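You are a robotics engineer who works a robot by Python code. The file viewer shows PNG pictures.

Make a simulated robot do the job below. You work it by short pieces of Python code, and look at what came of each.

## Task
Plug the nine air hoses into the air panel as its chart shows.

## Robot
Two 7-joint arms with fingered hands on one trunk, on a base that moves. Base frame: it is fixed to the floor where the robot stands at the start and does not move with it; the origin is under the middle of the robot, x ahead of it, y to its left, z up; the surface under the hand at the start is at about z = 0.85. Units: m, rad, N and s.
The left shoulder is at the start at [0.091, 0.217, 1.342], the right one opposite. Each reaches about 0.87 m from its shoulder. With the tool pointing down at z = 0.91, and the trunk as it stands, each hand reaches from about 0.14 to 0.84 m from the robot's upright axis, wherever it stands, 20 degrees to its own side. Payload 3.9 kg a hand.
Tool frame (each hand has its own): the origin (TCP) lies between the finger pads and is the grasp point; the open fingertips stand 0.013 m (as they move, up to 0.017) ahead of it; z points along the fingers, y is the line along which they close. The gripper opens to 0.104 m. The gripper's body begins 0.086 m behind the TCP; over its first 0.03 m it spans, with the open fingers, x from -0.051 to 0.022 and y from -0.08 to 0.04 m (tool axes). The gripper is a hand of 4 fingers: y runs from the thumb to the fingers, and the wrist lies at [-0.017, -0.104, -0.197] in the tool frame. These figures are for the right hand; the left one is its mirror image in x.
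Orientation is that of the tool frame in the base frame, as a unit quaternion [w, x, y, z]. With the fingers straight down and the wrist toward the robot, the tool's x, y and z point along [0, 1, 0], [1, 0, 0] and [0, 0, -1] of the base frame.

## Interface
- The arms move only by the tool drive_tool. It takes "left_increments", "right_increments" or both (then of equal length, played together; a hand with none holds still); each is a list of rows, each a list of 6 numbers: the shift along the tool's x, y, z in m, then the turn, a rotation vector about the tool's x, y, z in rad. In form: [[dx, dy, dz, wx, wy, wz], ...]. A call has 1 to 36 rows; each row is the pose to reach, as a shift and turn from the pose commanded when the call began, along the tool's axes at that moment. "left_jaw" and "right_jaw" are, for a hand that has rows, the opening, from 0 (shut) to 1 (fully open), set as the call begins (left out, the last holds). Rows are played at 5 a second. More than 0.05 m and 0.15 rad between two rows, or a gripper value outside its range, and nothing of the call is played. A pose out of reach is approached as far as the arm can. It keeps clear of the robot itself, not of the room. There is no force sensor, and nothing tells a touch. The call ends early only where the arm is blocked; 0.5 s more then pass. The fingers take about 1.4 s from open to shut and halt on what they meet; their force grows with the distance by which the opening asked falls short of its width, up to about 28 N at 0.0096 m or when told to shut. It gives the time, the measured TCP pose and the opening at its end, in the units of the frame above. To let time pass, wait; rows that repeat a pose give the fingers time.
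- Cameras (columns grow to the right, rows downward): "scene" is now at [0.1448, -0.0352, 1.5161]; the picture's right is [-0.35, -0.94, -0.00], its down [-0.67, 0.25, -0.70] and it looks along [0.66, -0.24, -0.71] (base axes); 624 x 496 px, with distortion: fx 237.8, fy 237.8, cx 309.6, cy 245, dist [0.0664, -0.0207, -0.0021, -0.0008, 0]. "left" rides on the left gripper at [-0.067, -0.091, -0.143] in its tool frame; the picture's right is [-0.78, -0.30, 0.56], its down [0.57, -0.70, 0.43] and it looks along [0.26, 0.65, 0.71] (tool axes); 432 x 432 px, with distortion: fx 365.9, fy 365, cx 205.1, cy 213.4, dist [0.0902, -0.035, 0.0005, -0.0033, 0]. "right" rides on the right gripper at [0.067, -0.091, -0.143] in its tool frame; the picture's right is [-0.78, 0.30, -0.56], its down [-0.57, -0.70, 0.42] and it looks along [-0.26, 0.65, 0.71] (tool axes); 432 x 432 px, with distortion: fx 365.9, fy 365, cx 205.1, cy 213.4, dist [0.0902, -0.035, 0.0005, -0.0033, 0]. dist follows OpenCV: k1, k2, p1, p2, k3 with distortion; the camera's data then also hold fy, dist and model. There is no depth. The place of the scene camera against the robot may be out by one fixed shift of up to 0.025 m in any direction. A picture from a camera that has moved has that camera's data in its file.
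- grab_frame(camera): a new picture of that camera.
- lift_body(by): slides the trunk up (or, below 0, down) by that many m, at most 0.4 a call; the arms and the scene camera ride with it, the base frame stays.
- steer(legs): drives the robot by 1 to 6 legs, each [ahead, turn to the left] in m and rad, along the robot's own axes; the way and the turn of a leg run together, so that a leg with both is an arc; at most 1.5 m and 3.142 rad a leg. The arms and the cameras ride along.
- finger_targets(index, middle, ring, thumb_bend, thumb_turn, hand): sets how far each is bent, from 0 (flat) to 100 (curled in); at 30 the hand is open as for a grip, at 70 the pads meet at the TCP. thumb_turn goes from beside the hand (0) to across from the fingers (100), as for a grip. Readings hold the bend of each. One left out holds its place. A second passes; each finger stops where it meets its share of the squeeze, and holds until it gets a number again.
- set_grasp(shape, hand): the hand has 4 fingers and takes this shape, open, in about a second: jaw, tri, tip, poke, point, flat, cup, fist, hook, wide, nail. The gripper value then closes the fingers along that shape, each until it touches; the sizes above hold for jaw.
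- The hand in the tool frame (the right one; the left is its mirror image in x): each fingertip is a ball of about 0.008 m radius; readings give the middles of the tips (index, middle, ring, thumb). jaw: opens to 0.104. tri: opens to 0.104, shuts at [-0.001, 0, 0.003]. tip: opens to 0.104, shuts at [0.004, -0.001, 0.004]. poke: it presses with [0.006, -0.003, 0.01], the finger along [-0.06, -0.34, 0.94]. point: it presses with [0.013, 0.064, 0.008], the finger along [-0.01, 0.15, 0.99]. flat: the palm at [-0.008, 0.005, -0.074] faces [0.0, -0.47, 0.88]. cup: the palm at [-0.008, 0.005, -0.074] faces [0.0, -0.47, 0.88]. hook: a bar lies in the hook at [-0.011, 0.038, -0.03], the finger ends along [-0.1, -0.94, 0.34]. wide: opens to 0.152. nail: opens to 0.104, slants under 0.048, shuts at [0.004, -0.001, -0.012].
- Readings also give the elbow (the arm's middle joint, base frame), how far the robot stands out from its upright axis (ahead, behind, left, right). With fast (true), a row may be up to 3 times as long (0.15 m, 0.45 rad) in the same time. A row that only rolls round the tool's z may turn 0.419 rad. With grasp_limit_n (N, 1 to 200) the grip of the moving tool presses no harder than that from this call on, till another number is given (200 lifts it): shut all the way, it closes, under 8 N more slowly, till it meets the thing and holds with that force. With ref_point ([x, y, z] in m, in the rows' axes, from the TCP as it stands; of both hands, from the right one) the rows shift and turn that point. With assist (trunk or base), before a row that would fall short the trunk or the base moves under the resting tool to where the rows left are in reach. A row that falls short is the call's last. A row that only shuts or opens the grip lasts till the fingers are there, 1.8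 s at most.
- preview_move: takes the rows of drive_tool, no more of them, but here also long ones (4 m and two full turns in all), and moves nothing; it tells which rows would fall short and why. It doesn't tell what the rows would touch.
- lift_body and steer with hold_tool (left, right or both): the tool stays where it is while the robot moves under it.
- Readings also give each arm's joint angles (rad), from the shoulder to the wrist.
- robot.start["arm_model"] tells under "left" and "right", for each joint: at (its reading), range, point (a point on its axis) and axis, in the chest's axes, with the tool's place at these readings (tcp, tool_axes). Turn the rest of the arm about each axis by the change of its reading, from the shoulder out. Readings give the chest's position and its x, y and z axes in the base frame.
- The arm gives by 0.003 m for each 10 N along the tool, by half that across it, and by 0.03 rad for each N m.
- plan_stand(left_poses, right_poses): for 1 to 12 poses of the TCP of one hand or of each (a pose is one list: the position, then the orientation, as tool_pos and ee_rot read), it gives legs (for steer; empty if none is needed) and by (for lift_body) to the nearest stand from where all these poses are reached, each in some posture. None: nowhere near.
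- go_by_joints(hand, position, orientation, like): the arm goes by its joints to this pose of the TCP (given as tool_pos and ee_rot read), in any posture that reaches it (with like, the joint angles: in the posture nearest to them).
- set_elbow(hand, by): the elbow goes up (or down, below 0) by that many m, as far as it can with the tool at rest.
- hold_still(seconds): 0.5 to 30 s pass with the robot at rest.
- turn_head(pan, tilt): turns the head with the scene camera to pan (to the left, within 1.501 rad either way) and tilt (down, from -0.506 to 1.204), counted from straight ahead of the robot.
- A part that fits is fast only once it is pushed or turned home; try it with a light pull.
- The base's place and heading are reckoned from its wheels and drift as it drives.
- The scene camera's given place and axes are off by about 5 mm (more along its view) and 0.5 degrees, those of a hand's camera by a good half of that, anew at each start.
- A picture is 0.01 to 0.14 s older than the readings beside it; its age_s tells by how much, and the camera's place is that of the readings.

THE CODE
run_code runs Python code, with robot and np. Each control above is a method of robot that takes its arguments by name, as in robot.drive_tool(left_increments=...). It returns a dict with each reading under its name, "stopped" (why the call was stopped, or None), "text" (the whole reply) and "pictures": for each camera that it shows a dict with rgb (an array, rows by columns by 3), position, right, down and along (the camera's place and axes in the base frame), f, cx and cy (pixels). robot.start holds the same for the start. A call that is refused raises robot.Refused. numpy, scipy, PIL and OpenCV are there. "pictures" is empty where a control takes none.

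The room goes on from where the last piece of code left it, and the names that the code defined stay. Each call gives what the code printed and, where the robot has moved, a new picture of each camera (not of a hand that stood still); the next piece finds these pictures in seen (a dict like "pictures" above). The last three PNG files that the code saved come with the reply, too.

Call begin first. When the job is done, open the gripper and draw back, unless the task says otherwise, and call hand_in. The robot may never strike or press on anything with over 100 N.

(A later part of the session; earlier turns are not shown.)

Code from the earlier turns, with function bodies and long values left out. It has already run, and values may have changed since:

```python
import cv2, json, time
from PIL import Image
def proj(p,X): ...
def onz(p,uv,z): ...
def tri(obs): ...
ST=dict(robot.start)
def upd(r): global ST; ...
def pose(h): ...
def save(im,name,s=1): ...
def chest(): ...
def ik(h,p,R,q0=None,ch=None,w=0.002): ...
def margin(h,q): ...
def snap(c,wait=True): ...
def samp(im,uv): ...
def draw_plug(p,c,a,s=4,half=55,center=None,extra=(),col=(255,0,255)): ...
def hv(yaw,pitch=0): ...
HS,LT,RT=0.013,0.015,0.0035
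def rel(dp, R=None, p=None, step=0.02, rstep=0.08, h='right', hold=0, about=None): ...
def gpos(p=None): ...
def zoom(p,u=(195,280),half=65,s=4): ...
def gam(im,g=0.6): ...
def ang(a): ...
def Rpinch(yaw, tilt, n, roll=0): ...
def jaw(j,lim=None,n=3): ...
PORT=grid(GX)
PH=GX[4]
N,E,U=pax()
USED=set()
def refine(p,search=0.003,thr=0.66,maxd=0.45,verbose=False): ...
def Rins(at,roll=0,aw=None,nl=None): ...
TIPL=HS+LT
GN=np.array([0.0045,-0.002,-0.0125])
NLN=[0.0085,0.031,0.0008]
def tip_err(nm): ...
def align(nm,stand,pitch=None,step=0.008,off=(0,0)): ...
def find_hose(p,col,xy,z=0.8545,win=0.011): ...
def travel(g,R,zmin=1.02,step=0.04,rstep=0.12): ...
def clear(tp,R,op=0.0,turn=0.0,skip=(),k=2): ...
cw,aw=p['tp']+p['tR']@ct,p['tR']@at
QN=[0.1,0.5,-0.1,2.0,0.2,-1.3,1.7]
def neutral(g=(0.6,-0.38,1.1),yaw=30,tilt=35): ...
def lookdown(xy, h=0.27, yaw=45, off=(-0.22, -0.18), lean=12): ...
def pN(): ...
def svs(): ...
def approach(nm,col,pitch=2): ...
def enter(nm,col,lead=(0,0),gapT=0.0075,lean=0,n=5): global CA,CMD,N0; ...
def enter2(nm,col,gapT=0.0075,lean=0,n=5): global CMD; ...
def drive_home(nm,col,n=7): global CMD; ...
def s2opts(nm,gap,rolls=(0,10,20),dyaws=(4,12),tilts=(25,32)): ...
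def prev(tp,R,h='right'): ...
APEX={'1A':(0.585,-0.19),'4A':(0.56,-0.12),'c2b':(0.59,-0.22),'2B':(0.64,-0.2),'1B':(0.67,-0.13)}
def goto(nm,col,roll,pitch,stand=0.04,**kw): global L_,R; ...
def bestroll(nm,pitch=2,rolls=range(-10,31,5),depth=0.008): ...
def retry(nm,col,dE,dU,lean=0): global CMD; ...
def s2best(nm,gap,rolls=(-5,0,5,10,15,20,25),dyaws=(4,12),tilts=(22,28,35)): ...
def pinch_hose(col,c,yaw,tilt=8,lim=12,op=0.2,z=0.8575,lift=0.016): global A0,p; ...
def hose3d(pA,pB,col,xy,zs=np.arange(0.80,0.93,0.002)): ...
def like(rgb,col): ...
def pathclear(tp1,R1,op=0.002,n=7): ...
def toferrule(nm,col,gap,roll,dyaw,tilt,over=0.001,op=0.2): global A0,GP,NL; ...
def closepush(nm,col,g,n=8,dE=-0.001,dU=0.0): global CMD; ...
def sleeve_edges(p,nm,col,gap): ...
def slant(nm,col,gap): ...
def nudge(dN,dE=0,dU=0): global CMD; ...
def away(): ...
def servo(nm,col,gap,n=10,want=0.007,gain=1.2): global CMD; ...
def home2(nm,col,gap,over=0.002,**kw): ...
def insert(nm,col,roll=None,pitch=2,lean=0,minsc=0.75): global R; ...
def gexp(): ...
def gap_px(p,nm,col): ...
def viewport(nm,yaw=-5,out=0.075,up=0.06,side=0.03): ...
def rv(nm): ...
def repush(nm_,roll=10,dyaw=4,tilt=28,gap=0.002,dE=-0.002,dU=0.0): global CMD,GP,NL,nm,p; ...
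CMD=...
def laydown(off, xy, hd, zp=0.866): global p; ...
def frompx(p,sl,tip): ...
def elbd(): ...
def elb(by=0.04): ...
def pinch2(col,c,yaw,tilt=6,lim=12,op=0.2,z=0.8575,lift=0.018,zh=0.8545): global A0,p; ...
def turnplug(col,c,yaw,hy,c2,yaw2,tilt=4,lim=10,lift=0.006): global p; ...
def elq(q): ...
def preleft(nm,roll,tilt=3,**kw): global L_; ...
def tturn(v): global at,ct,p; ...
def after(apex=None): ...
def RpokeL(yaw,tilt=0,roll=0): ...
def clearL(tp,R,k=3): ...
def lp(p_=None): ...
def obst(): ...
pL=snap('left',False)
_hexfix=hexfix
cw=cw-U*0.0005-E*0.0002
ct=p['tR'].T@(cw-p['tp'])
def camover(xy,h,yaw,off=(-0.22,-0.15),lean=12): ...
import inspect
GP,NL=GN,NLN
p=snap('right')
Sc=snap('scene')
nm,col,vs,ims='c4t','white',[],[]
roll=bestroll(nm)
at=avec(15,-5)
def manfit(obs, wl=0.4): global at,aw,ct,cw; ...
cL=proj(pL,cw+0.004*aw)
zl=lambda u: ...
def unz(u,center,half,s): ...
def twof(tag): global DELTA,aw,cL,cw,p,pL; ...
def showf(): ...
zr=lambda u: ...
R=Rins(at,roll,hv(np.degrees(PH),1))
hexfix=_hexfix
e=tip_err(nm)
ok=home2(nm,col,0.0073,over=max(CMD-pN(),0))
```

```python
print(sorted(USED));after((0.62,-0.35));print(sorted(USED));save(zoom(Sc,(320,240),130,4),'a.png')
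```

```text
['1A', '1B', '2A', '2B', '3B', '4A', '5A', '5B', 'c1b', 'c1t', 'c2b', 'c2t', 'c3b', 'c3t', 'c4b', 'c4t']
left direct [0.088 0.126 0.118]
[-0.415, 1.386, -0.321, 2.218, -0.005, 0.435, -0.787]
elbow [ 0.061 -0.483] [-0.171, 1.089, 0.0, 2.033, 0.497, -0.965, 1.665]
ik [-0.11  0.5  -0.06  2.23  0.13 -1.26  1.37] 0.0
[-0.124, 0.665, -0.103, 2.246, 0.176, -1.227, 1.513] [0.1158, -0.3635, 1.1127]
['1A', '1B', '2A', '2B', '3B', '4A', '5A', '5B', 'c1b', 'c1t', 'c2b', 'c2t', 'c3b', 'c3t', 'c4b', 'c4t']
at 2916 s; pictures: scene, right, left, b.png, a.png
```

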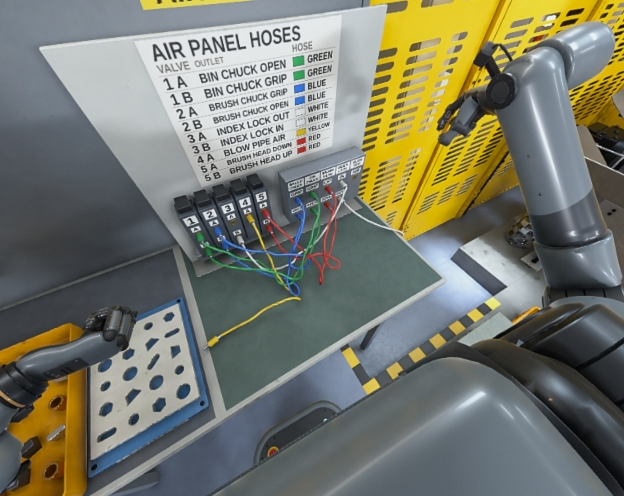

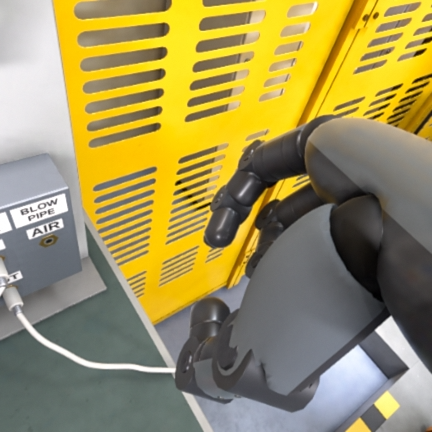

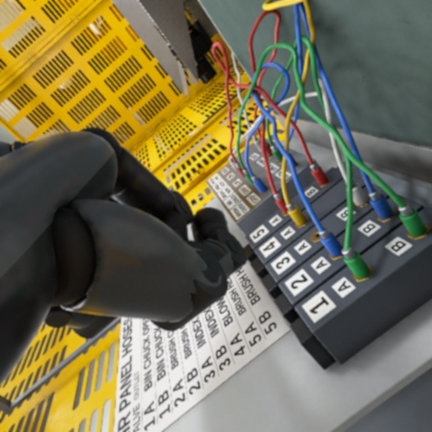

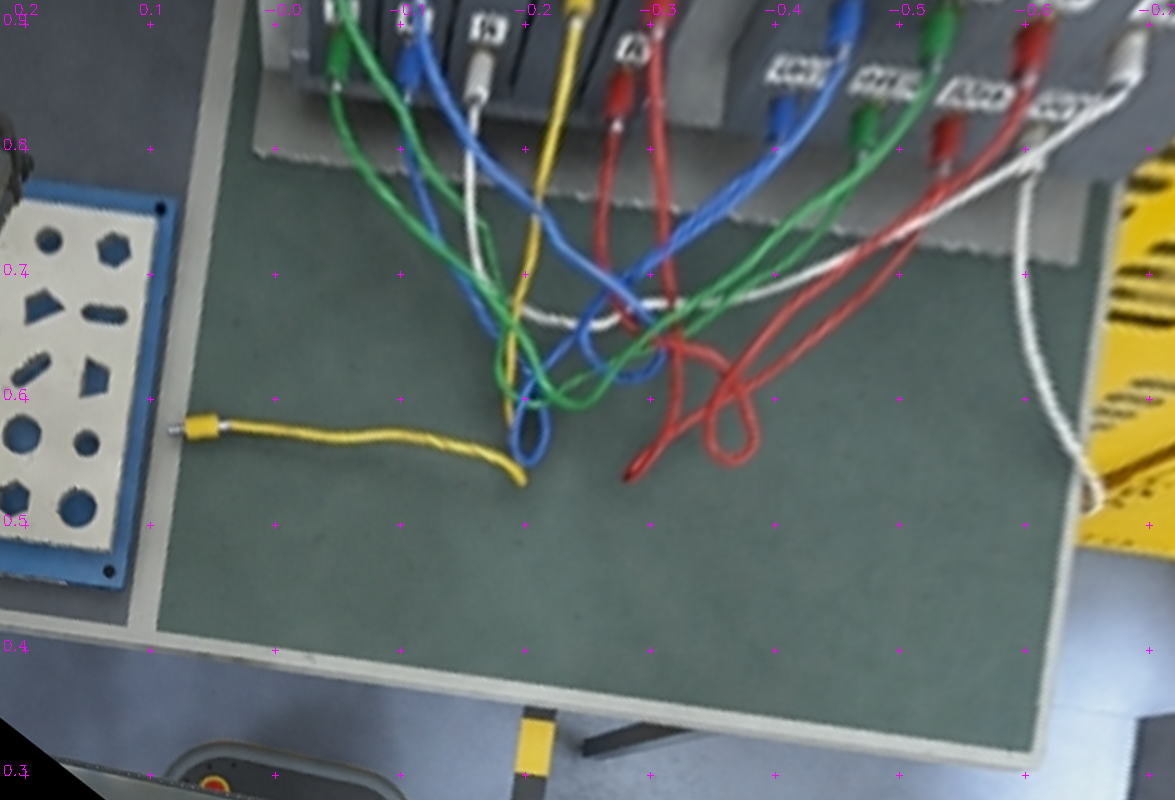

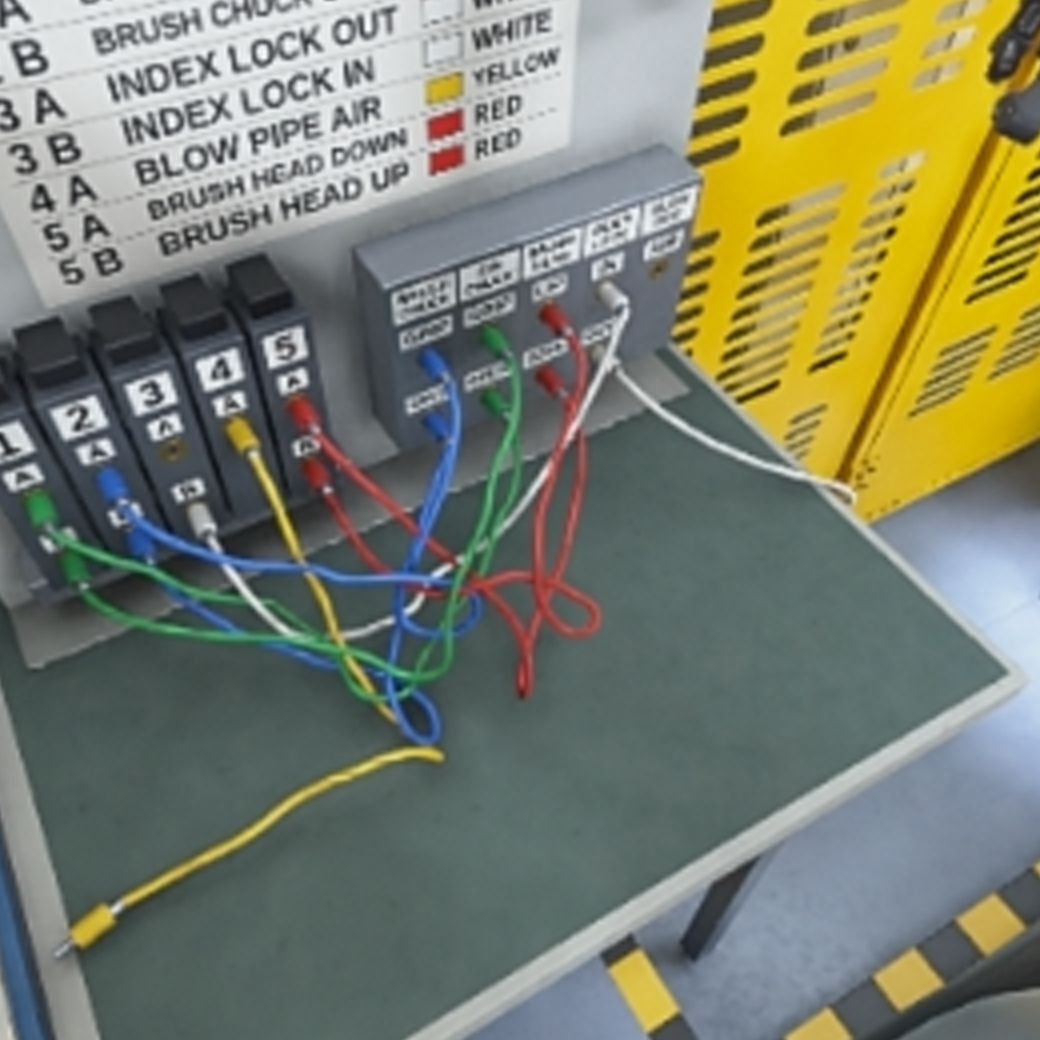

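```python
neutral((0.5,-0.55,1.12),30,25)
pA=lookdown((0.56,-0.60),h=0.33,yaw=40);print(gpos(),elbd(),ST['right_joint angles'])
rel(np.array([0.03,0.05,0]));pB=snap('right');save(np.hstack([pA['rgb'],pB['rgb']]),'a.png')
```

```text
ik [-0.33  0.82  0.4   2.15  0.65 -1.22  1.08] 0.0
[-0.311, 0.785, 0.41, 2.147, 0.639, -1.243, 1.056] [0.0631, -0.3876, 1.1521]
[ 0.4266 -0.572   1.0267] [ 0.016 -0.468] [-0.342, 0.962, 0.344, 1.901, 0.93, -1.398, 0.73]
at 2922 s; pictures: scene, right, a.png
```

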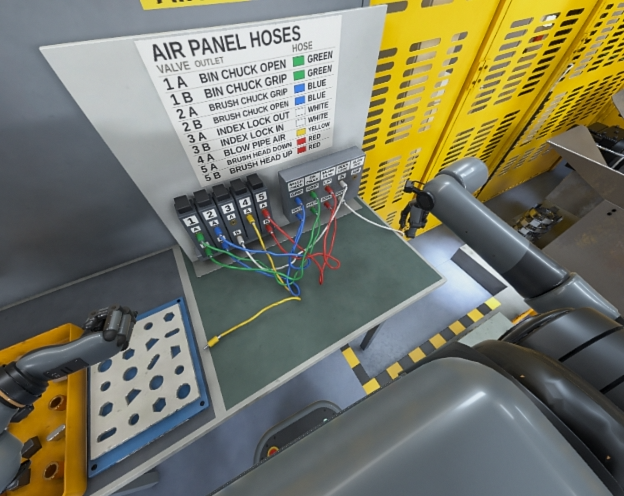

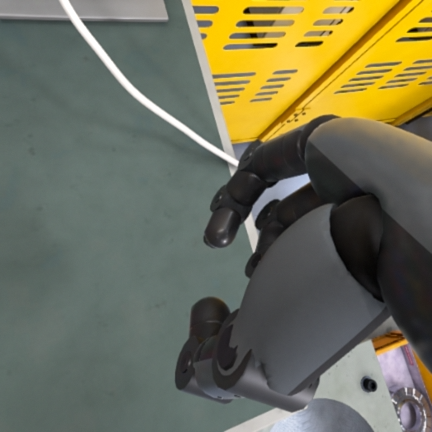

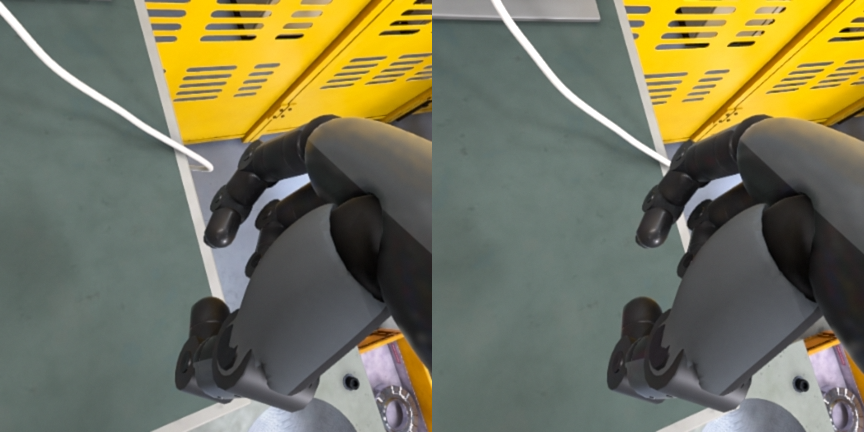

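```python
rel(np.array([-0.02,-0.18,0.0]),step=0.03);pC=snap('right');print(gpos(),elbd())
def px3(pa,pb,u,col='white',zs=np.arange(0.80,1.0,0.001)):
    # follow the ray of pixel u in pa and find where it meets the hose in pb
    L=cv2.GaussianBlur(like(pb['rgb'],col),(0,0),1.5);X=np.array([onz(pa,np.array(u,float),z) for z in zs]);s=samp(L,proj(pb,X));k=np.nonzero(s>0.9*s.max())[0];return X[int(k.mean())],round(float(s.max()),2),len(k)
for u in[(18,26),(45,62),(75,85),(110,106),(150,133),(180,149)]: print(u,px3(pA,pC,u))
save(np.hstack([pA['rgb'],pC['rgb']]),'a.png')
```

```text
[ 0.4381 -0.7029  1.0257] [ 0.102 -0.488]
(18, 26) (array([ 0.6028, -0.5388,  0.967 ]), 0.02, 8)
(45, 62) (array([ 0.5861, -0.547 ,  0.955 ]), 0.02, 10)
(75, 85) (array([ 0.5423, -0.5504,  0.999 ]), 0.05, 1)
(110, 106) (array([ 0.5436, -0.5717,  0.967 ]), 1.0, 12)
(150, 133) (array([ 0.5619, -0.6254,  0.862 ]), 1.0, 22)
(180, 149) (array([ 0.5443, -0.6542,  0.846 ]), 1.0, 19)
at 2925 s; pictures: scene, right, a.png
```

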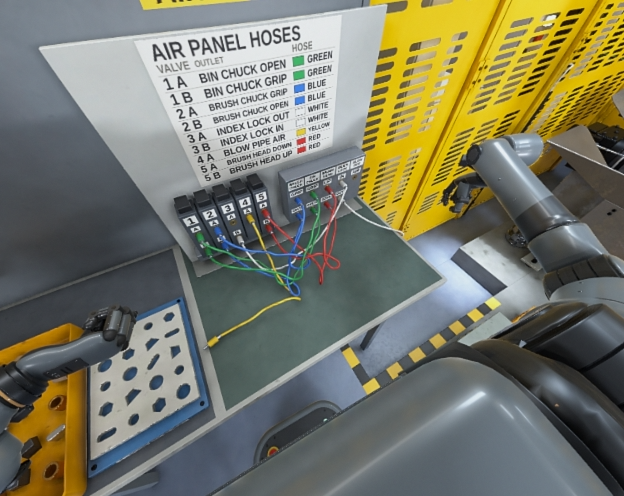

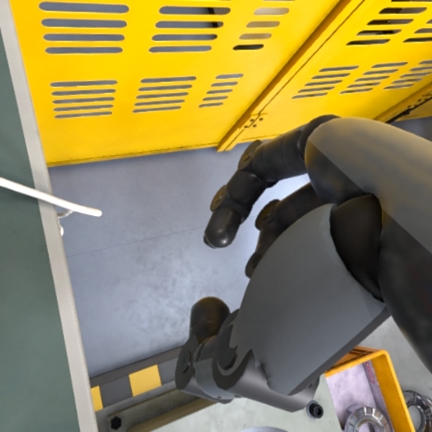

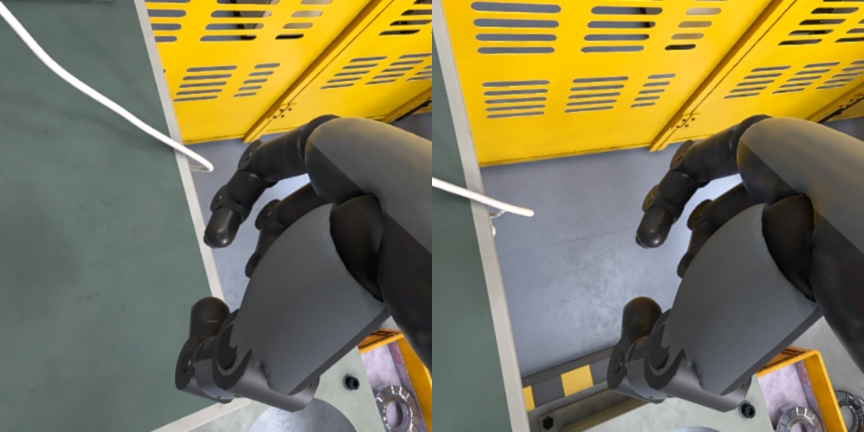

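```python
rel(np.array([0.05,0.08,0.0]),step=0.03);pC=snap('right');print(gpos(),elbd())
for u in[(18,26),(45,62),(75,85),(110,106),(150,133),(180,149)]: print(u,px3(pA,pC,u,zs=np.arange(0.83,0.96,0.001)))
for j in(0.0,): print(ST['right_fingertips'])
```

```text
[ 0.4876 -0.6221  1.025 ] [ 0.092 -0.476]
(18, 26) (array([ 0.6097, -0.5398,  0.958 ]), 0.03, 2)
(45, 62) (array([ 0.6145, -0.5531,  0.912 ]), 1.0, 25)
(75, 85) (array([ 0.6033, -0.5707,  0.894 ]), 1.0, 18)
(110, 106) (array([ 0.5885, -0.5955,  0.877 ]), 1.0, 18)
(150, 133) (array([ 0.5635, -0.6268,  0.858 ]), 0.99, 18)
(180, 149) (array([ 0.5408, -0.6497,  0.857 ]), 1.0, 56)
[[0.0087, 0.0193, -0.0104], [-0.0108, -0.0043, -0.0462], [-0.0309, -0.0069, -0.054], [0.0012, -0.022, -0.0125]]
at 2927 s; pictures: scene, right
```

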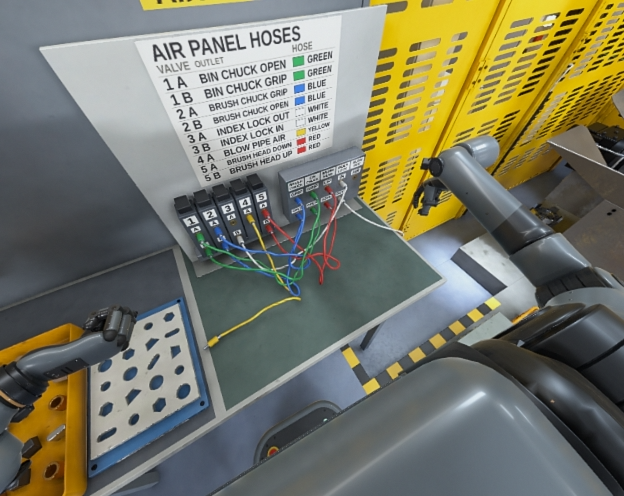

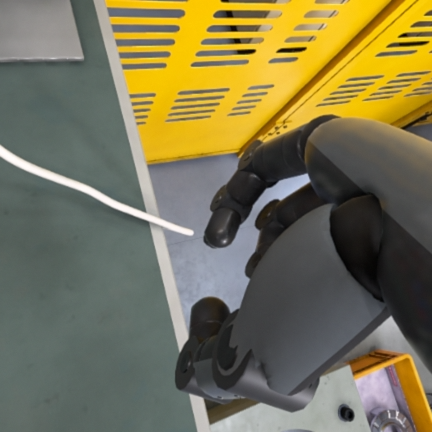

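```python
g=np.array([0.595,-0.585,0.866])
for yw in(150,170,190,210,230):
  for rl in(0,-20,20):
    R,_=Rpinch(yw,0,NL,rl);best=None
    for q0 in([0.3,1.2,-0.6,1.2,1.3,-0.8,-1.0],[0.3,1.2,-0.8,1.0,-1.5,0.8,2.0],[0.6,0.8,-0.3,0.8,2,-0.8,-1.8]):
        q,e=ik('right',g-R@GP,R,q0=q0)
        if best is None or (e,-margin('right',q))<(best[1]-1e-4,0):best=(q,e)
    print(yw,rl,best[0].round(2),round(best[1],3),round(margin('right',best[0]),2),(g-R@GP+R@np.array([-0.017,-0.104,-0.197])).round(2),clear(g-R@GP,R,0.012,k=1))
```

```text
150 0 [ 0.73  0.77 -0.28  0.36  1.58 -1.23 -1.71] 0.025 0.32 [ 0.53 -0.68  1.05] [(69.8, 'rMCP', 'outlets')]
150 -20 [ 0.64  0.76  0.12  0.36  1.57 -1.4  -1.8 ] 0.06 0.32 [ 0.51 -0.72  1.  ] [(77.5, 'ixPIP', 'c4b')]
150 20 [ 0.74  0.78 -0.61  0.52  1.45 -1.08 -1.43] 0.0 0.48 [ 0.57 -0.62  1.07] [(53.7, 'rMCP', 'c4b')]
170 0 [ 0.77  0.77 -0.37  0.36  1.59 -1.37 -1.95] 0.049 0.32 [ 0.57 -0.69  1.05] [(62.5, 'rMCP', 'c4b')]
170 -20 [ 0.7   0.77 -0.05  0.36  1.58 -1.56 -1.96] 0.094 0.32 [ 0.56 -0.75  1.  ] [(71.8, 'rMCP', 'outlets')]
170 20 [ 0.84  0.75 -0.73  0.36  1.59 -1.17 -1.84] 0.008 0.33 [ 0.58 -0.62  1.07] [(47.1, 'rMCP', 'c4b')]
190 0 [ 0.81  0.77 -0.51  0.36  1.59 -1.49 -2.19] 0.068 0.32 [ 0.61 -0.69  1.05] [(56.4, 'rMCP', 'c4b')]
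190 -20 [ 0.76  0.77 -0.27  0.36  1.58 -1.71 -2.15] 0.12 0.3 [ 0.62 -0.75  1.  ] [(69.1, 'rMCP', 'c4b')]
190 20 [ 0.86  0.74 -0.77  0.36  1.59 -1.26 -2.15] 0.017 0.33 [ 0.59 -0.63  1.07] [(53.6, 'rMCP', 'c4b')]
210 0 [ 0.86  0.75 -0.69  0.36  1.59 -1.59 -2.44] 0.08 0.33 [ 0.64 -0.68  1.05] [(53.3, 'wrist', 'outlets')]
210 -20 [ 0.83  0.75 -0.53  0.36  1.59 -1.81 -2.38] 0.137 0.19 [ 0.67 -0.73  1.  ] [(51.9, 'flange', 'outlets')]
210 20 [ 0.88  0.73 -0.84  0.36  1.59 -1.34 -2.45] 0.023 0.33 [ 0.61 -0.62  1.07] [(65.6, 'wrist2', 'outlets')]
230 0 [ 0.91  0.72 -0.89  0.36  1.59 -1.64 -2.7 ] 0.084 0.3 [ 0.67 -0.66  1.05] [(18.1, 'wrist2', 'outlets')]
230 -20 [ 0.9   0.71 -0.83  0.36  1.59 -1.88 -2.64] 0.143 0.13 [ 0.72 -0.7   1.  ] [(10.4, 'wrist2', 'plate')]
230 20 [ 0.9   0.72 -0.93  0.36  1.59 -1.4  -2.75] 0.026 0.25 [ 0.62 -0.62  1.07] [(50.3, 'wrist2', 'outlets')]
at 2927 s; pictures: none, as the robot has not moved
```

```python
for g,yw in(((0.49,-0.14,0.93),-10),((0.49,-0.14,0.93),10),((0.49,-0.14,0.93),30),((0.50,-0.68,1.17),50)):
    R,_=Rpinch(yw,4,NL);q,e=ik('right',np.array(g)-R@GP,R,q0=QN);print(yw,np.round(q,2),round(e,4),round(margin('right',q),2),elq(q))
GP,NL=GN,NLN;R,_=Rpinch(58,5,NL);g=np.array([0.596,-0.583,0.868]);print(clear(g-R@GP,R,0.006))
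jaw(0.3,200,n=1);travel(g+[0,0,0.045],R,zmin=1.0);p=snap('right');o=[draw_plug(p,g+[0,0,0.017],hv(58),s=3,half=90,center=(190,265),extra=[g+[0,0,0.017]])];print(elbd(),ST['right_joint angles'])
print(find_hose(p,'white',g[:2],z=0.885,win=0.008));save(o[0],'a.png')
```

```text
-10 [-0.17 -0.34 -0.57  1.62 -0.95 -2.    2.14] 0.0 0.01 [ 0.052 -0.115  1.078]
10 [-0.24 -0.18 -0.69  1.75 -0.92 -1.87  1.91] 0.0 0.13 [ 0.029 -0.154  1.067]
30 [-0.3  -0.04 -0.76  1.88 -0.88 -1.7   1.67] 0.0 0.31 [ 0.006 -0.191  1.064]
50 [-0.25  1.42  0.28  1.72  1.   -1.14  0.91] 0.0 0.79 [ 0.062 -0.514  1.309]
[(84.5, 'ixPIP', 'outlets'), (92.3, 'ixMCP', 'outlets')]
[ 0.131 -0.424] [0.117, 0.785, -0.19, 1.382, 0.389, -0.878, 0.86]
(array([ 0.5935, -0.5905,  0.885 ]), np.float64(-132.29602145024847))
at 2931 s; pictures: scene, right, a.png
```

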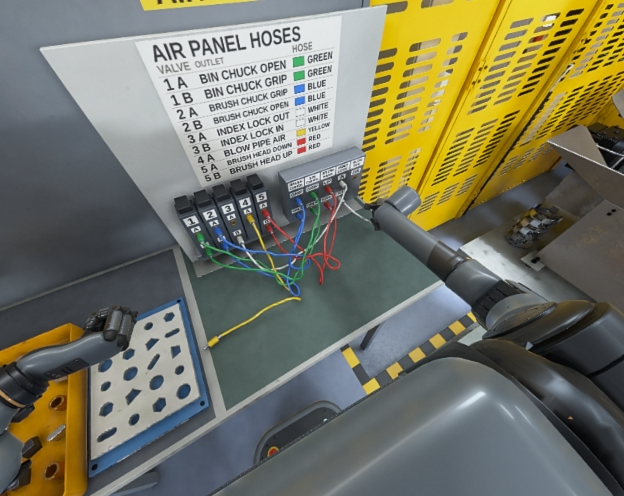

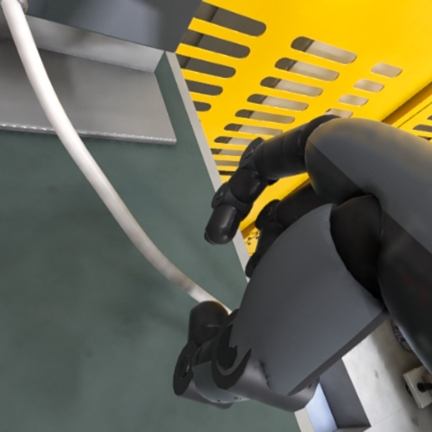

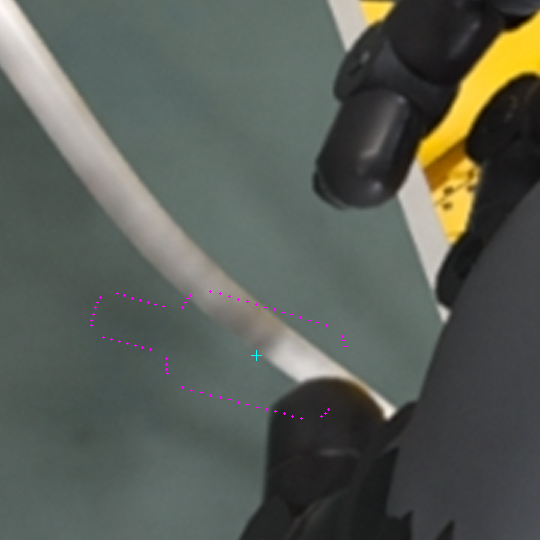

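```python
rel(np.array([0.597,-0.586,0.885])-gpos(p),None,p,step=0.01);p=snap('right');o=[zoom(p,(205,255),100,2)]
rel(np.array([0.597,-0.586,0.866])-gpos(p),None,p,step=0.008);p=snap('right');o.append(zoom(p,(205,255),100,2))
jaw(0,10);rel([-0.005,-0.005,0.05],step=0.012);p=snap('right');o.append(zoom(p,(205,255),100,2));print(p['tips'][[0,3]].ravel());save(np.hstack(o),'a.png')
```

```text
[ 0.007   0.0029 -0.0124 -0.0015 -0.0064 -0.013 ]
at 2940 s; pictures: scene, right, a.png
```

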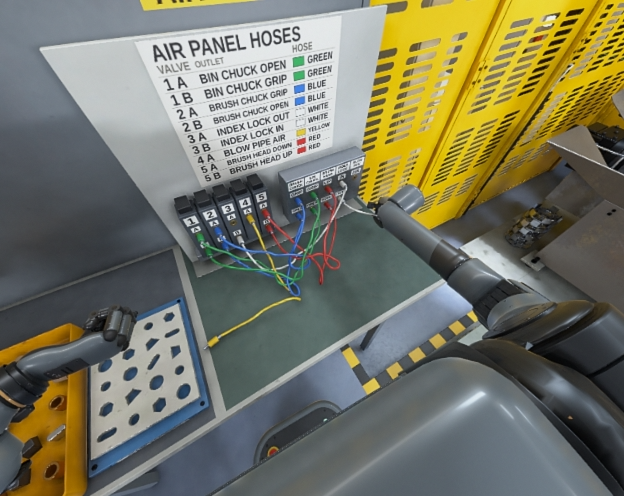

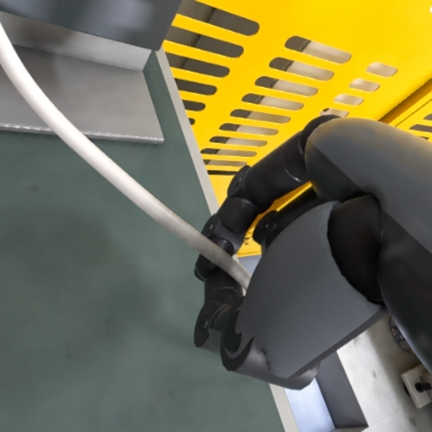

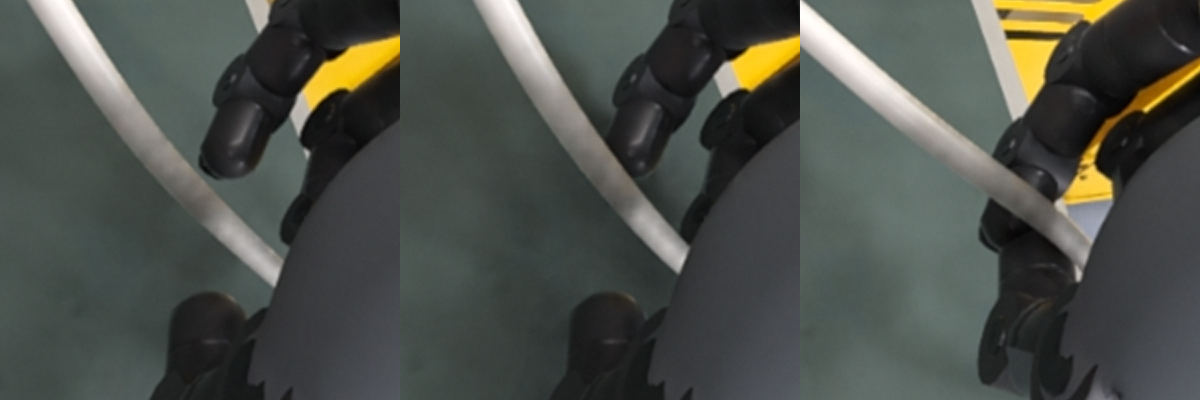

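```python
o=[];o2=[]
for g,yw in(((0.56,-0.66,0.97),55),((0.52,-0.70,1.05),50),((0.48,-0.69,1.14),45)):
    R,_=Rpinch(yw,4,NL);rel(np.array(g)-gpos(),R,about=GP,step=0.015,rstep=0.09);p=snap('right');o.append(p['rgb']);Sc=snap('scene',False);o2.append(zoom(Sc,(420,215),108,2));print(ST['right_joint angles'],elbd(),p['tips'][[0,3]].ravel())
save(np.vstack([np.hstack(o),np.hstack(o2)]),'a.png')
```

```text
[0.091, 0.935, -0.073, 1.382, 0.572, -0.93, 0.756] [ 0.12  -0.455] [ 0.007   0.0029 -0.0124 -0.001  -0.005  -0.0135]
[0.0, 1.059, 0.103, 1.491, 0.679, -1.07, 0.75] [ 0.098 -0.481] [ 0.0071  0.0007 -0.0122 -0.001  -0.005  -0.0135]
[-0.164, 1.138, 0.314, 1.726, 0.738, -1.286, 0.848] [ 0.062 -0.493] [ 0.0072  0.0025 -0.0107 -0.0007 -0.0049 -0.0117]
at 2952 s; pictures: scene, right, left, a.png
```

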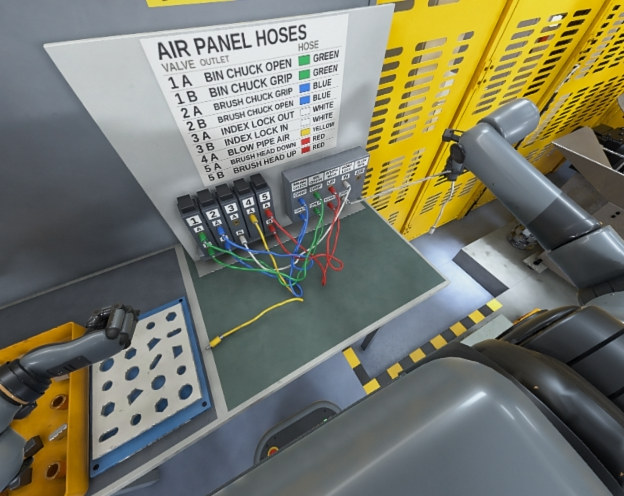

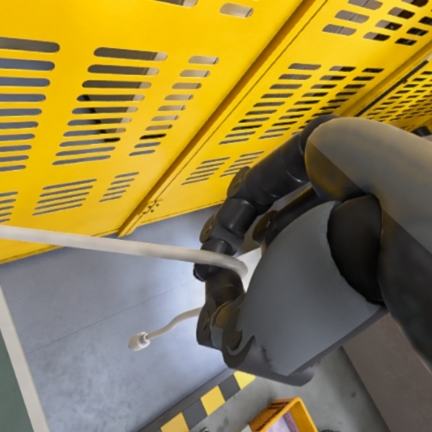

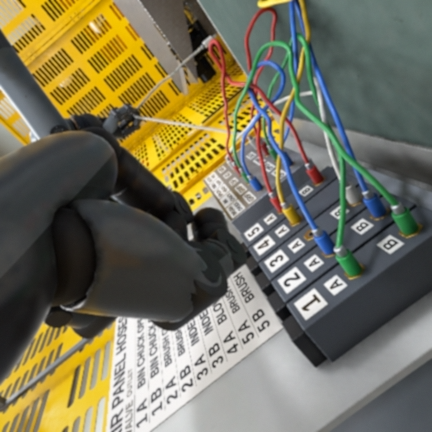

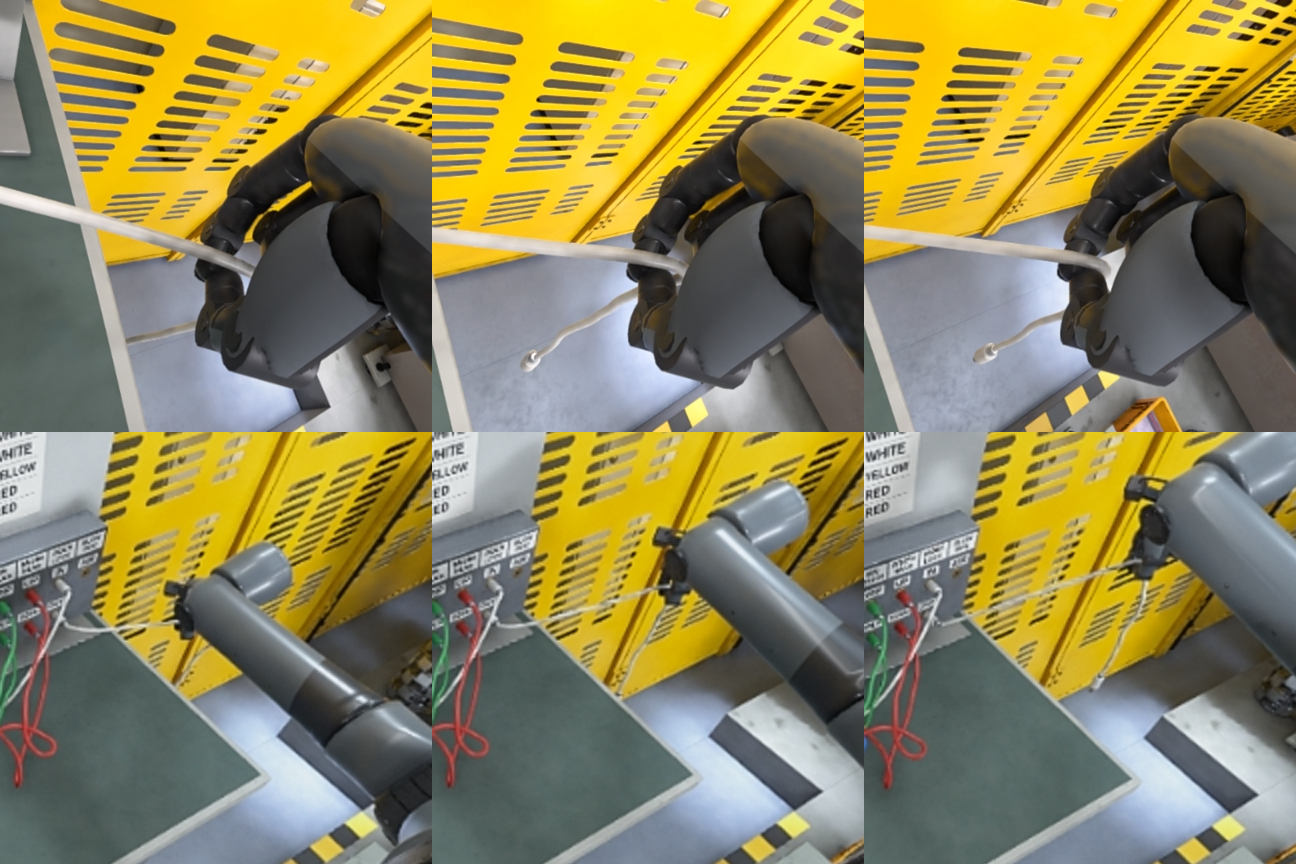

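```python
print(tri([(p,np.array([137.,343])),(Sc,np.array([432.,231]))]),gpos(p))
R,_=Rpinch(35,4,NL);rel(np.array([0.47,-0.58,1.17])-gpos(),R,about=GP,step=0.015,rstep=0.09)
robot.hold_still(seconds=1.5);p=snap('right');Sc=snap('scene',False);print(p['tips'][[0,3]].ravel())
save(np.hstack([cv2.resize(p['rgb'],None,fx=2,fy=2),zoom(Sc,(400,215),108,4)]),'a.png')
```

```text
(array([ 0.471 , -0.7519,  0.852 ]), [array([0.2, 0.1]), array([-0.1, -0. ])]) [ 0.4945 -0.6794  1.1252]
[ 0.0067  0.0011 -0.0123 -0.0023 -0.0033 -0.0134]
at 2961 s; pictures: scene, right, left, a.png
```

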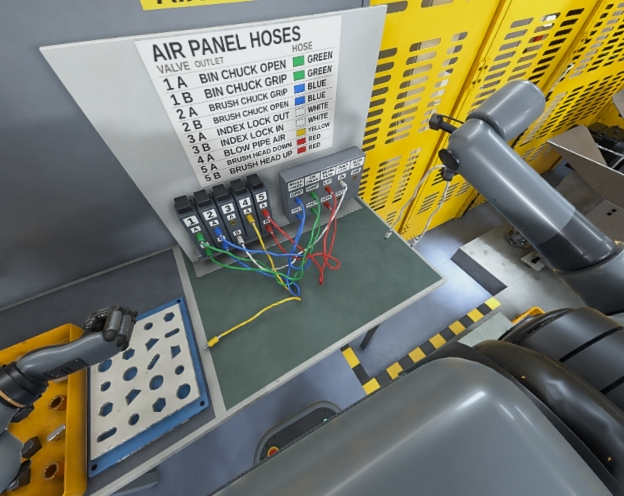

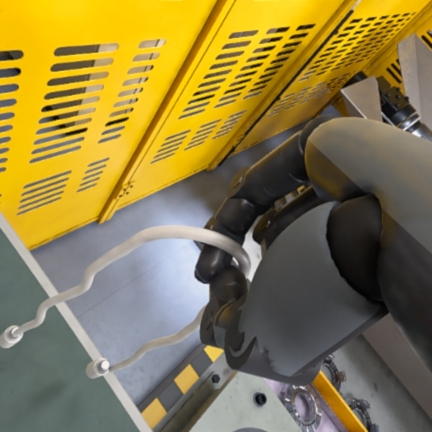

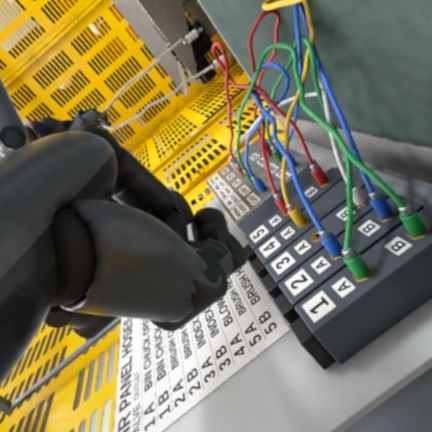

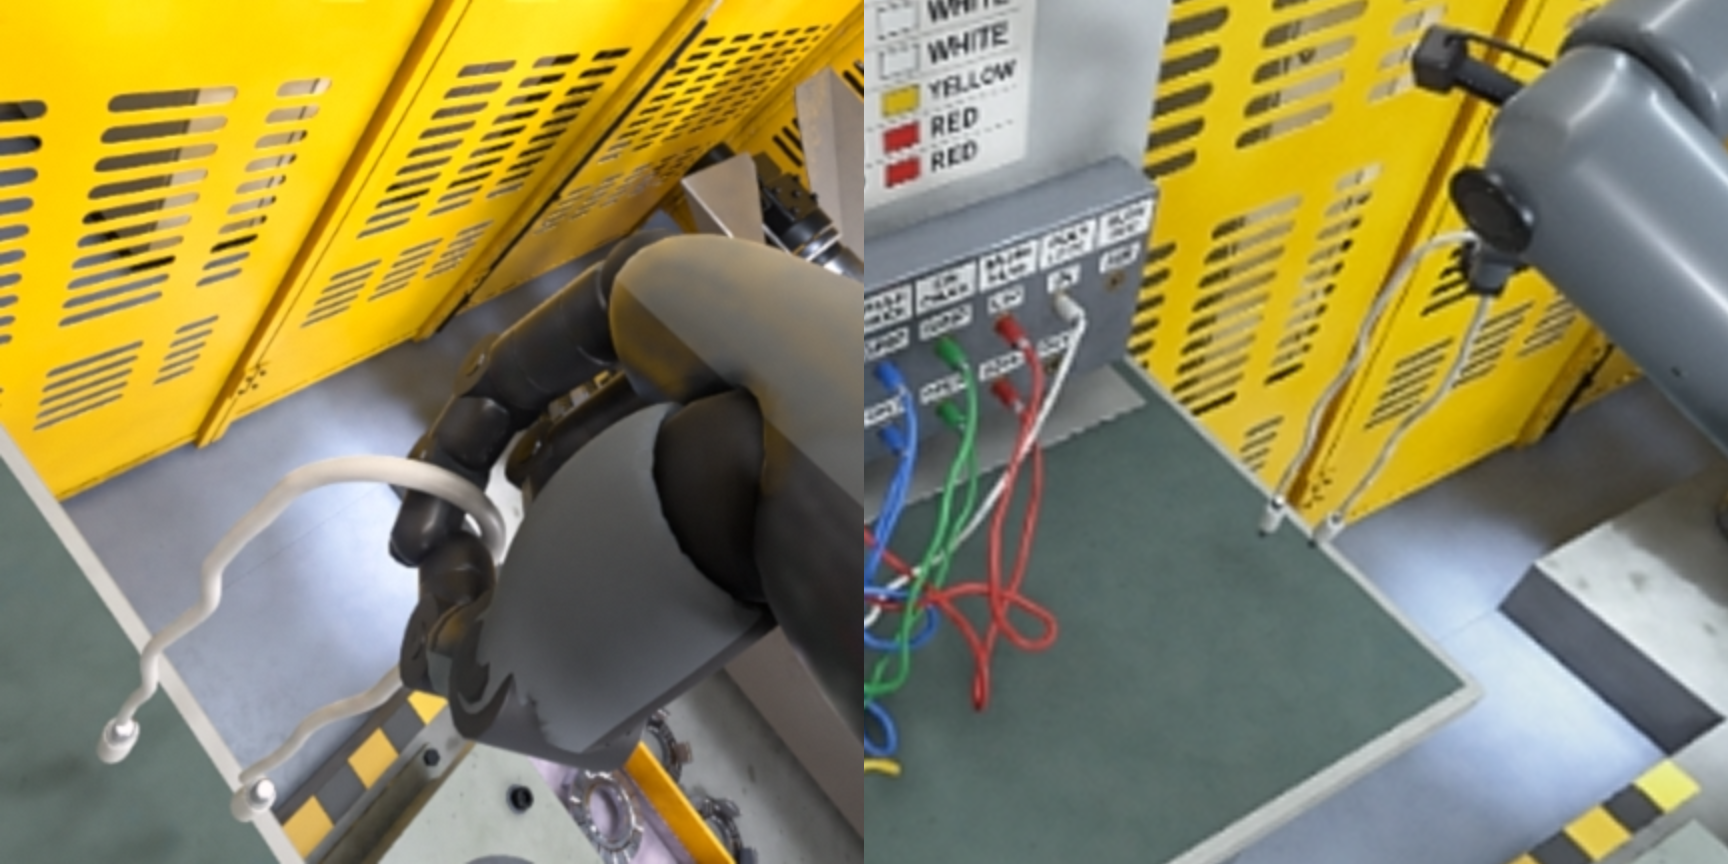

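```python
USED.discard('c4b');APEX.pop('c4b',None)
rel([0,0,0.05],step=0.012);R,_=Rpinch(40,4,NL);rel(np.array([0.46,-0.44,1.22])-gpos(),R,about=GP,step=0.015)
robot.hold_still(seconds=4);p=snap('right');Sc=snap('scene',False);print(p['tips'][[0,3]].ravel(),gpos(p),elbd(),ST['right_joint angles'])
save(np.hstack([cv2.resize(p['rgb'],None,fx=2,fy=2),zoom(Sc,(380,225),108,4)]),'a.png')
```

```text
[ 0.0067  0.0011 -0.0123 -0.0023 -0.0033 -0.0134] [ 0.4599 -0.4424  1.2201] [ 0.014 -0.503] [-1.173, 1.618, 1.127, 2.51, 1.035, -1.44, 1.747]
at 2974 s; pictures: scene, right, a.png
```

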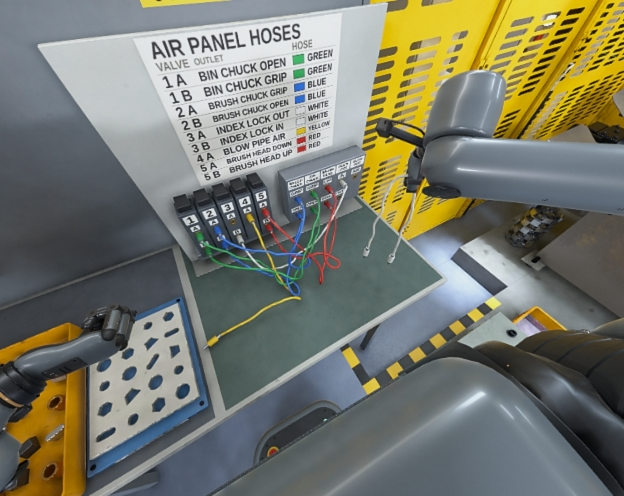

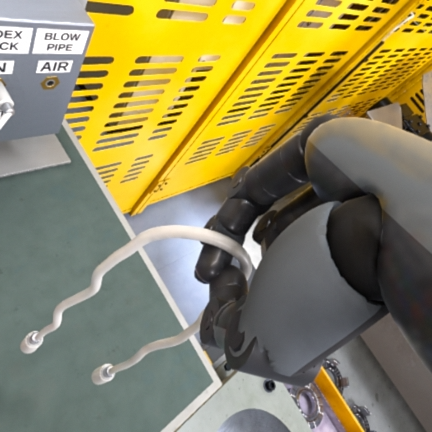

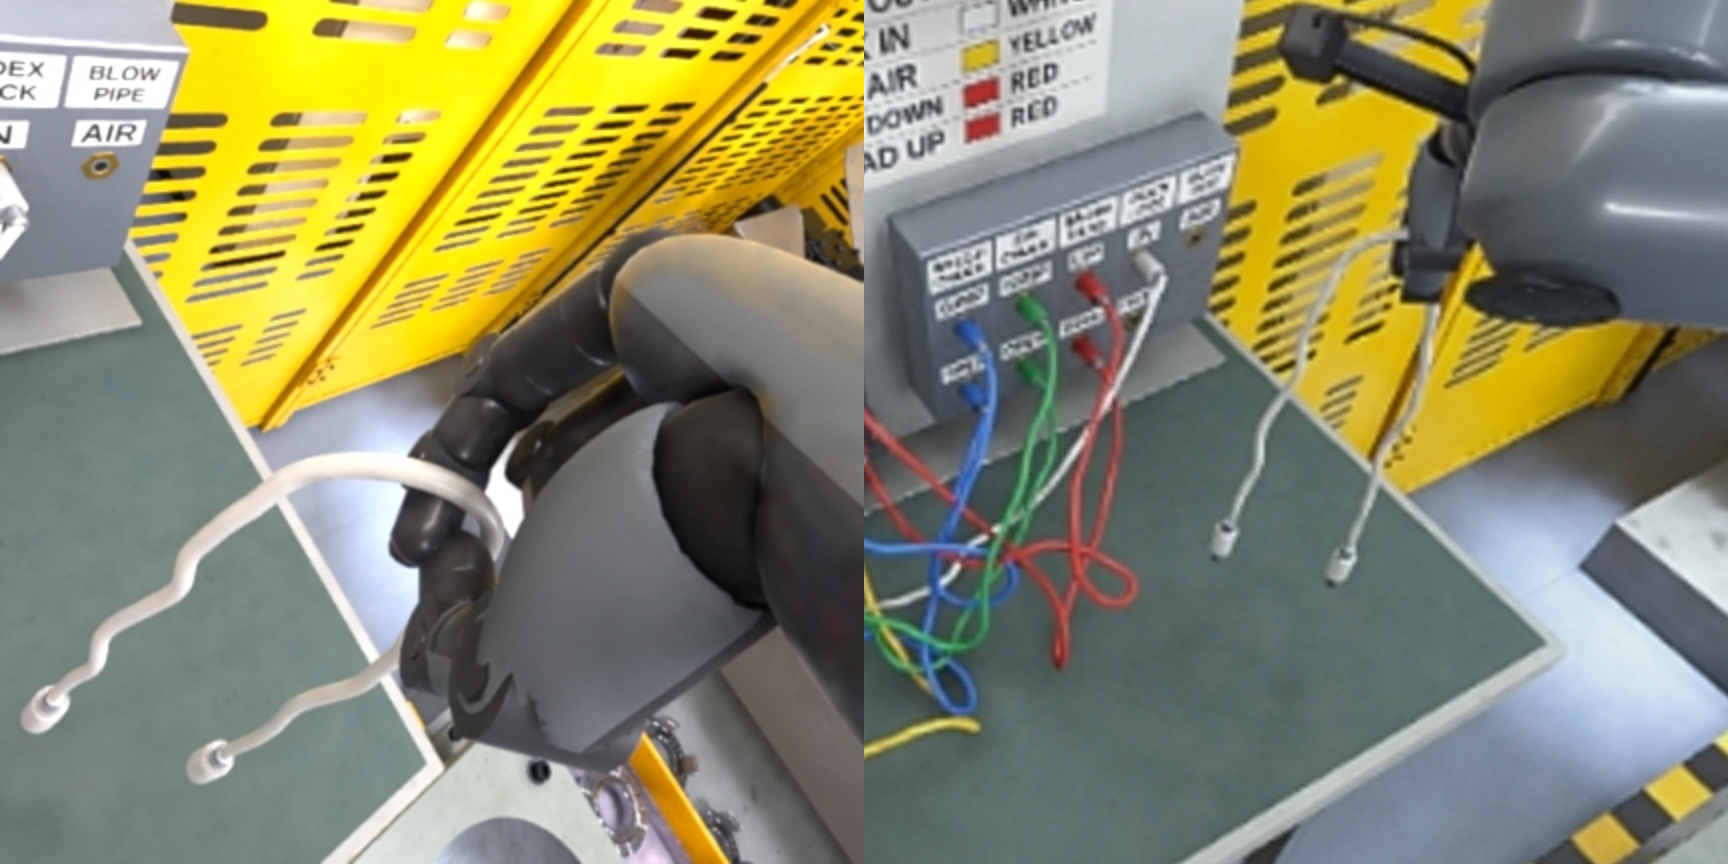

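```python
X1=tri([(p,np.array([22.,355])),(Sc,np.array([361.,251]))]);X2=tri([(p,np.array([104.,381])),(Sc,np.array([390.5,258]))]);print(X1,X2,X1[0]-gpos(p),X2[0]-gpos(p))
upd(robot.lift_body(by=0.2,hold_tool='right'));print(chest()[0],gpos(),elbd(),ST['right_joint angles'])
q0=np.array(ST['right_joint angles'])
for g,yw in(((0.45,-0.25,1.2),45),((0.47,-0.05,1.17),50),((0.46,-0.1,1.05),50),((0.45,-0.25,0.87),50),((0.47,-0.05,1.17),70),((0.45,-0.25,0.87),70)):
    R,_=Rpinch(yw,4,NL);q,e=ik('right',np.array(g)-R@GP,R,q0=q0);print(yw,np.round(q,2),round(e,4),round(margin('right',q),2),elq(q))
print(pose('left')[0])
```

```text
(array([ 0.5039, -0.4176,  0.9485]), [array([-8.3, -1.4]), array([2.4, 0.4])]) (array([ 0.4331, -0.4594,  0.9576]), [array([-4.1, -0.2]), array([ 1.4, -0. ])]) [ 0.044   0.0248 -0.2715] [-0.0268 -0.017  -0.2625]
[0.1365 0.0414 1.3429] [ 0.4602 -0.4422  1.2198] [ 0.011 -0.504] [-1.175, 1.618, 1.126, 2.51, 1.031, -1.436, 1.749]
45 [-1.14  2.29  1.31  2.5   1.41 -1.62  2.26] 0.0681 0.01 [ 0.185 -0.447  1.48 ]
50 [-1.14  2.56  1.49  2.5   1.55 -1.5   2.44] 0.0972 0.01 [ 0.239 -0.393  1.495]
50 [-1.14  2.56  0.95  2.5   1.1  -1.16  2.51] 0.1137 0.01 [ 0.241 -0.401  1.481]
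50 [-1.14  2.56  0.18  2.44  0.21 -0.87  2.95] 0.1202 0.01 [ 0.233 -0.418  1.469]
70 [-1.14  2.56  1.43  2.5   1.39 -1.34  2.15] 0.0851 0.01 [ 0.239 -0.394  1.493]
70 [-1.14  2.56  0.11  2.36 -0.11 -0.75  2.87] 0.1093 0.01 [ 0.231 -0.419  1.468]
[0.631  0.1355 1.1148]
at 2978 s; pictures: scene
```

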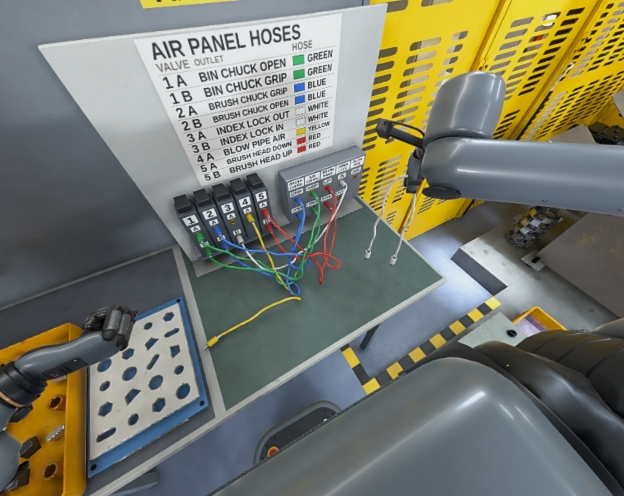

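```python
print(ST['text'][:600])
R,_=Rpinch(40,4,NL);rel(np.array([0.5,-0.5,1.21])-gpos(),R,about=GP,step=0.015);print(ST['right_joint angles'])
upd(robot.lift_body(by=0.18));print(chest()[0],gpos())
rel(np.array([0.48,-0.46,1.2])-gpos(),R,about=GP,step=0.02);print(gpos(),elbd(),ST['right_joint angles'],ST['right_elbow'])
for g,yw in(((0.45,-0.25,1.2),45),((0.47,-0.05,1.17),50),((0.46,-0.1,1.05),50),((0.45,-0.25,0.87),50),((0.47,-0.05,1.17),70),((0.45,-0.25,0.87),70)):
    R,_=Rpinch(yw,4,NL);q,e=ik('right',np.array(g)-R@GP,R,q0=QN);print(yw,np.round(q,2),round(e,4),round(margin('right',q),2),elq(q))
```

```text
t: 2977.7
left_tool_pos: [0.631, 0.1355, 1.1148]
left_ee_rot: [0.135, 0.691, -0.269, 0.658]
left_gripper_width: 0.0
left_shape: fist
left_bend: [99.0, 100.0, 100.0, 85.0, 84.0]
left_fingertips: [[-0.0079, -0.0045, -0.0551], [0.0112, -0.007, -0.055], [0.0299, -0.0099, -0.0612], [-0.0208, 0.0158, -0.0185]]
left_joint angles: [-0.417, 1.405, -0.323, 2.231, 0.033, 0.431, -0.819]
left_elbow: [0.2703, 0.5298, 1.2902]
right_tool_pos: [0.4577, -0.4456, 1.2071]
right_ee_rot: [-0.003, 0.977, 0.212, 0.032]
right_gripper_width: 0.0
right_shape: nail
right_bend: [77.0, 100.0, 100.0, 59.0, 100.0]
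right_fing
[-0.777, 1.676, 0.707, 2.278, 1.009, -1.367, 1.634]
[0.137  0.0416 1.4885] [ 0.501  -0.4996  1.3517]
[ 0.4816 -0.4597  1.2004] [ 0.091 -0.501] [-0.852, 1.927, 0.216, 2.318, 0.597, -1.044, 2.166] [0.1245, -0.4656, 1.5709]
45 [-0.43 -0.03 -0.53  2.44 -0.78 -1.67  0.95] 0.0 0.07 [-0.028 -0.196  1.214]
50 [-0.38 -0.15 -1.02  2.06 -1.06 -1.75  1.31] 0.0 0.25 [-0.017 -0.154  1.219]
50 [-0.4   0.12 -0.9   1.95 -0.86 -1.51  1.56] 0.0 0.5 [-0.03  -0.233  1.213]
50 [-0.3   0.38 -0.7   1.49 -0.67 -0.98  1.85] 0.0 0.78 [-0.001 -0.313  1.219]
70 [-0.38 -0.01 -1.02  2.2  -0.89 -1.61  1.05] 0.0 0.31 [-0.023 -0.193  1.213]
70 [-0.29  0.55 -0.76  1.53 -0.62 -0.75  1.69] 0.0 0.86 [ 0.003 -0.356  1.236]
at 2987 s; pictures: scene, right, left
```

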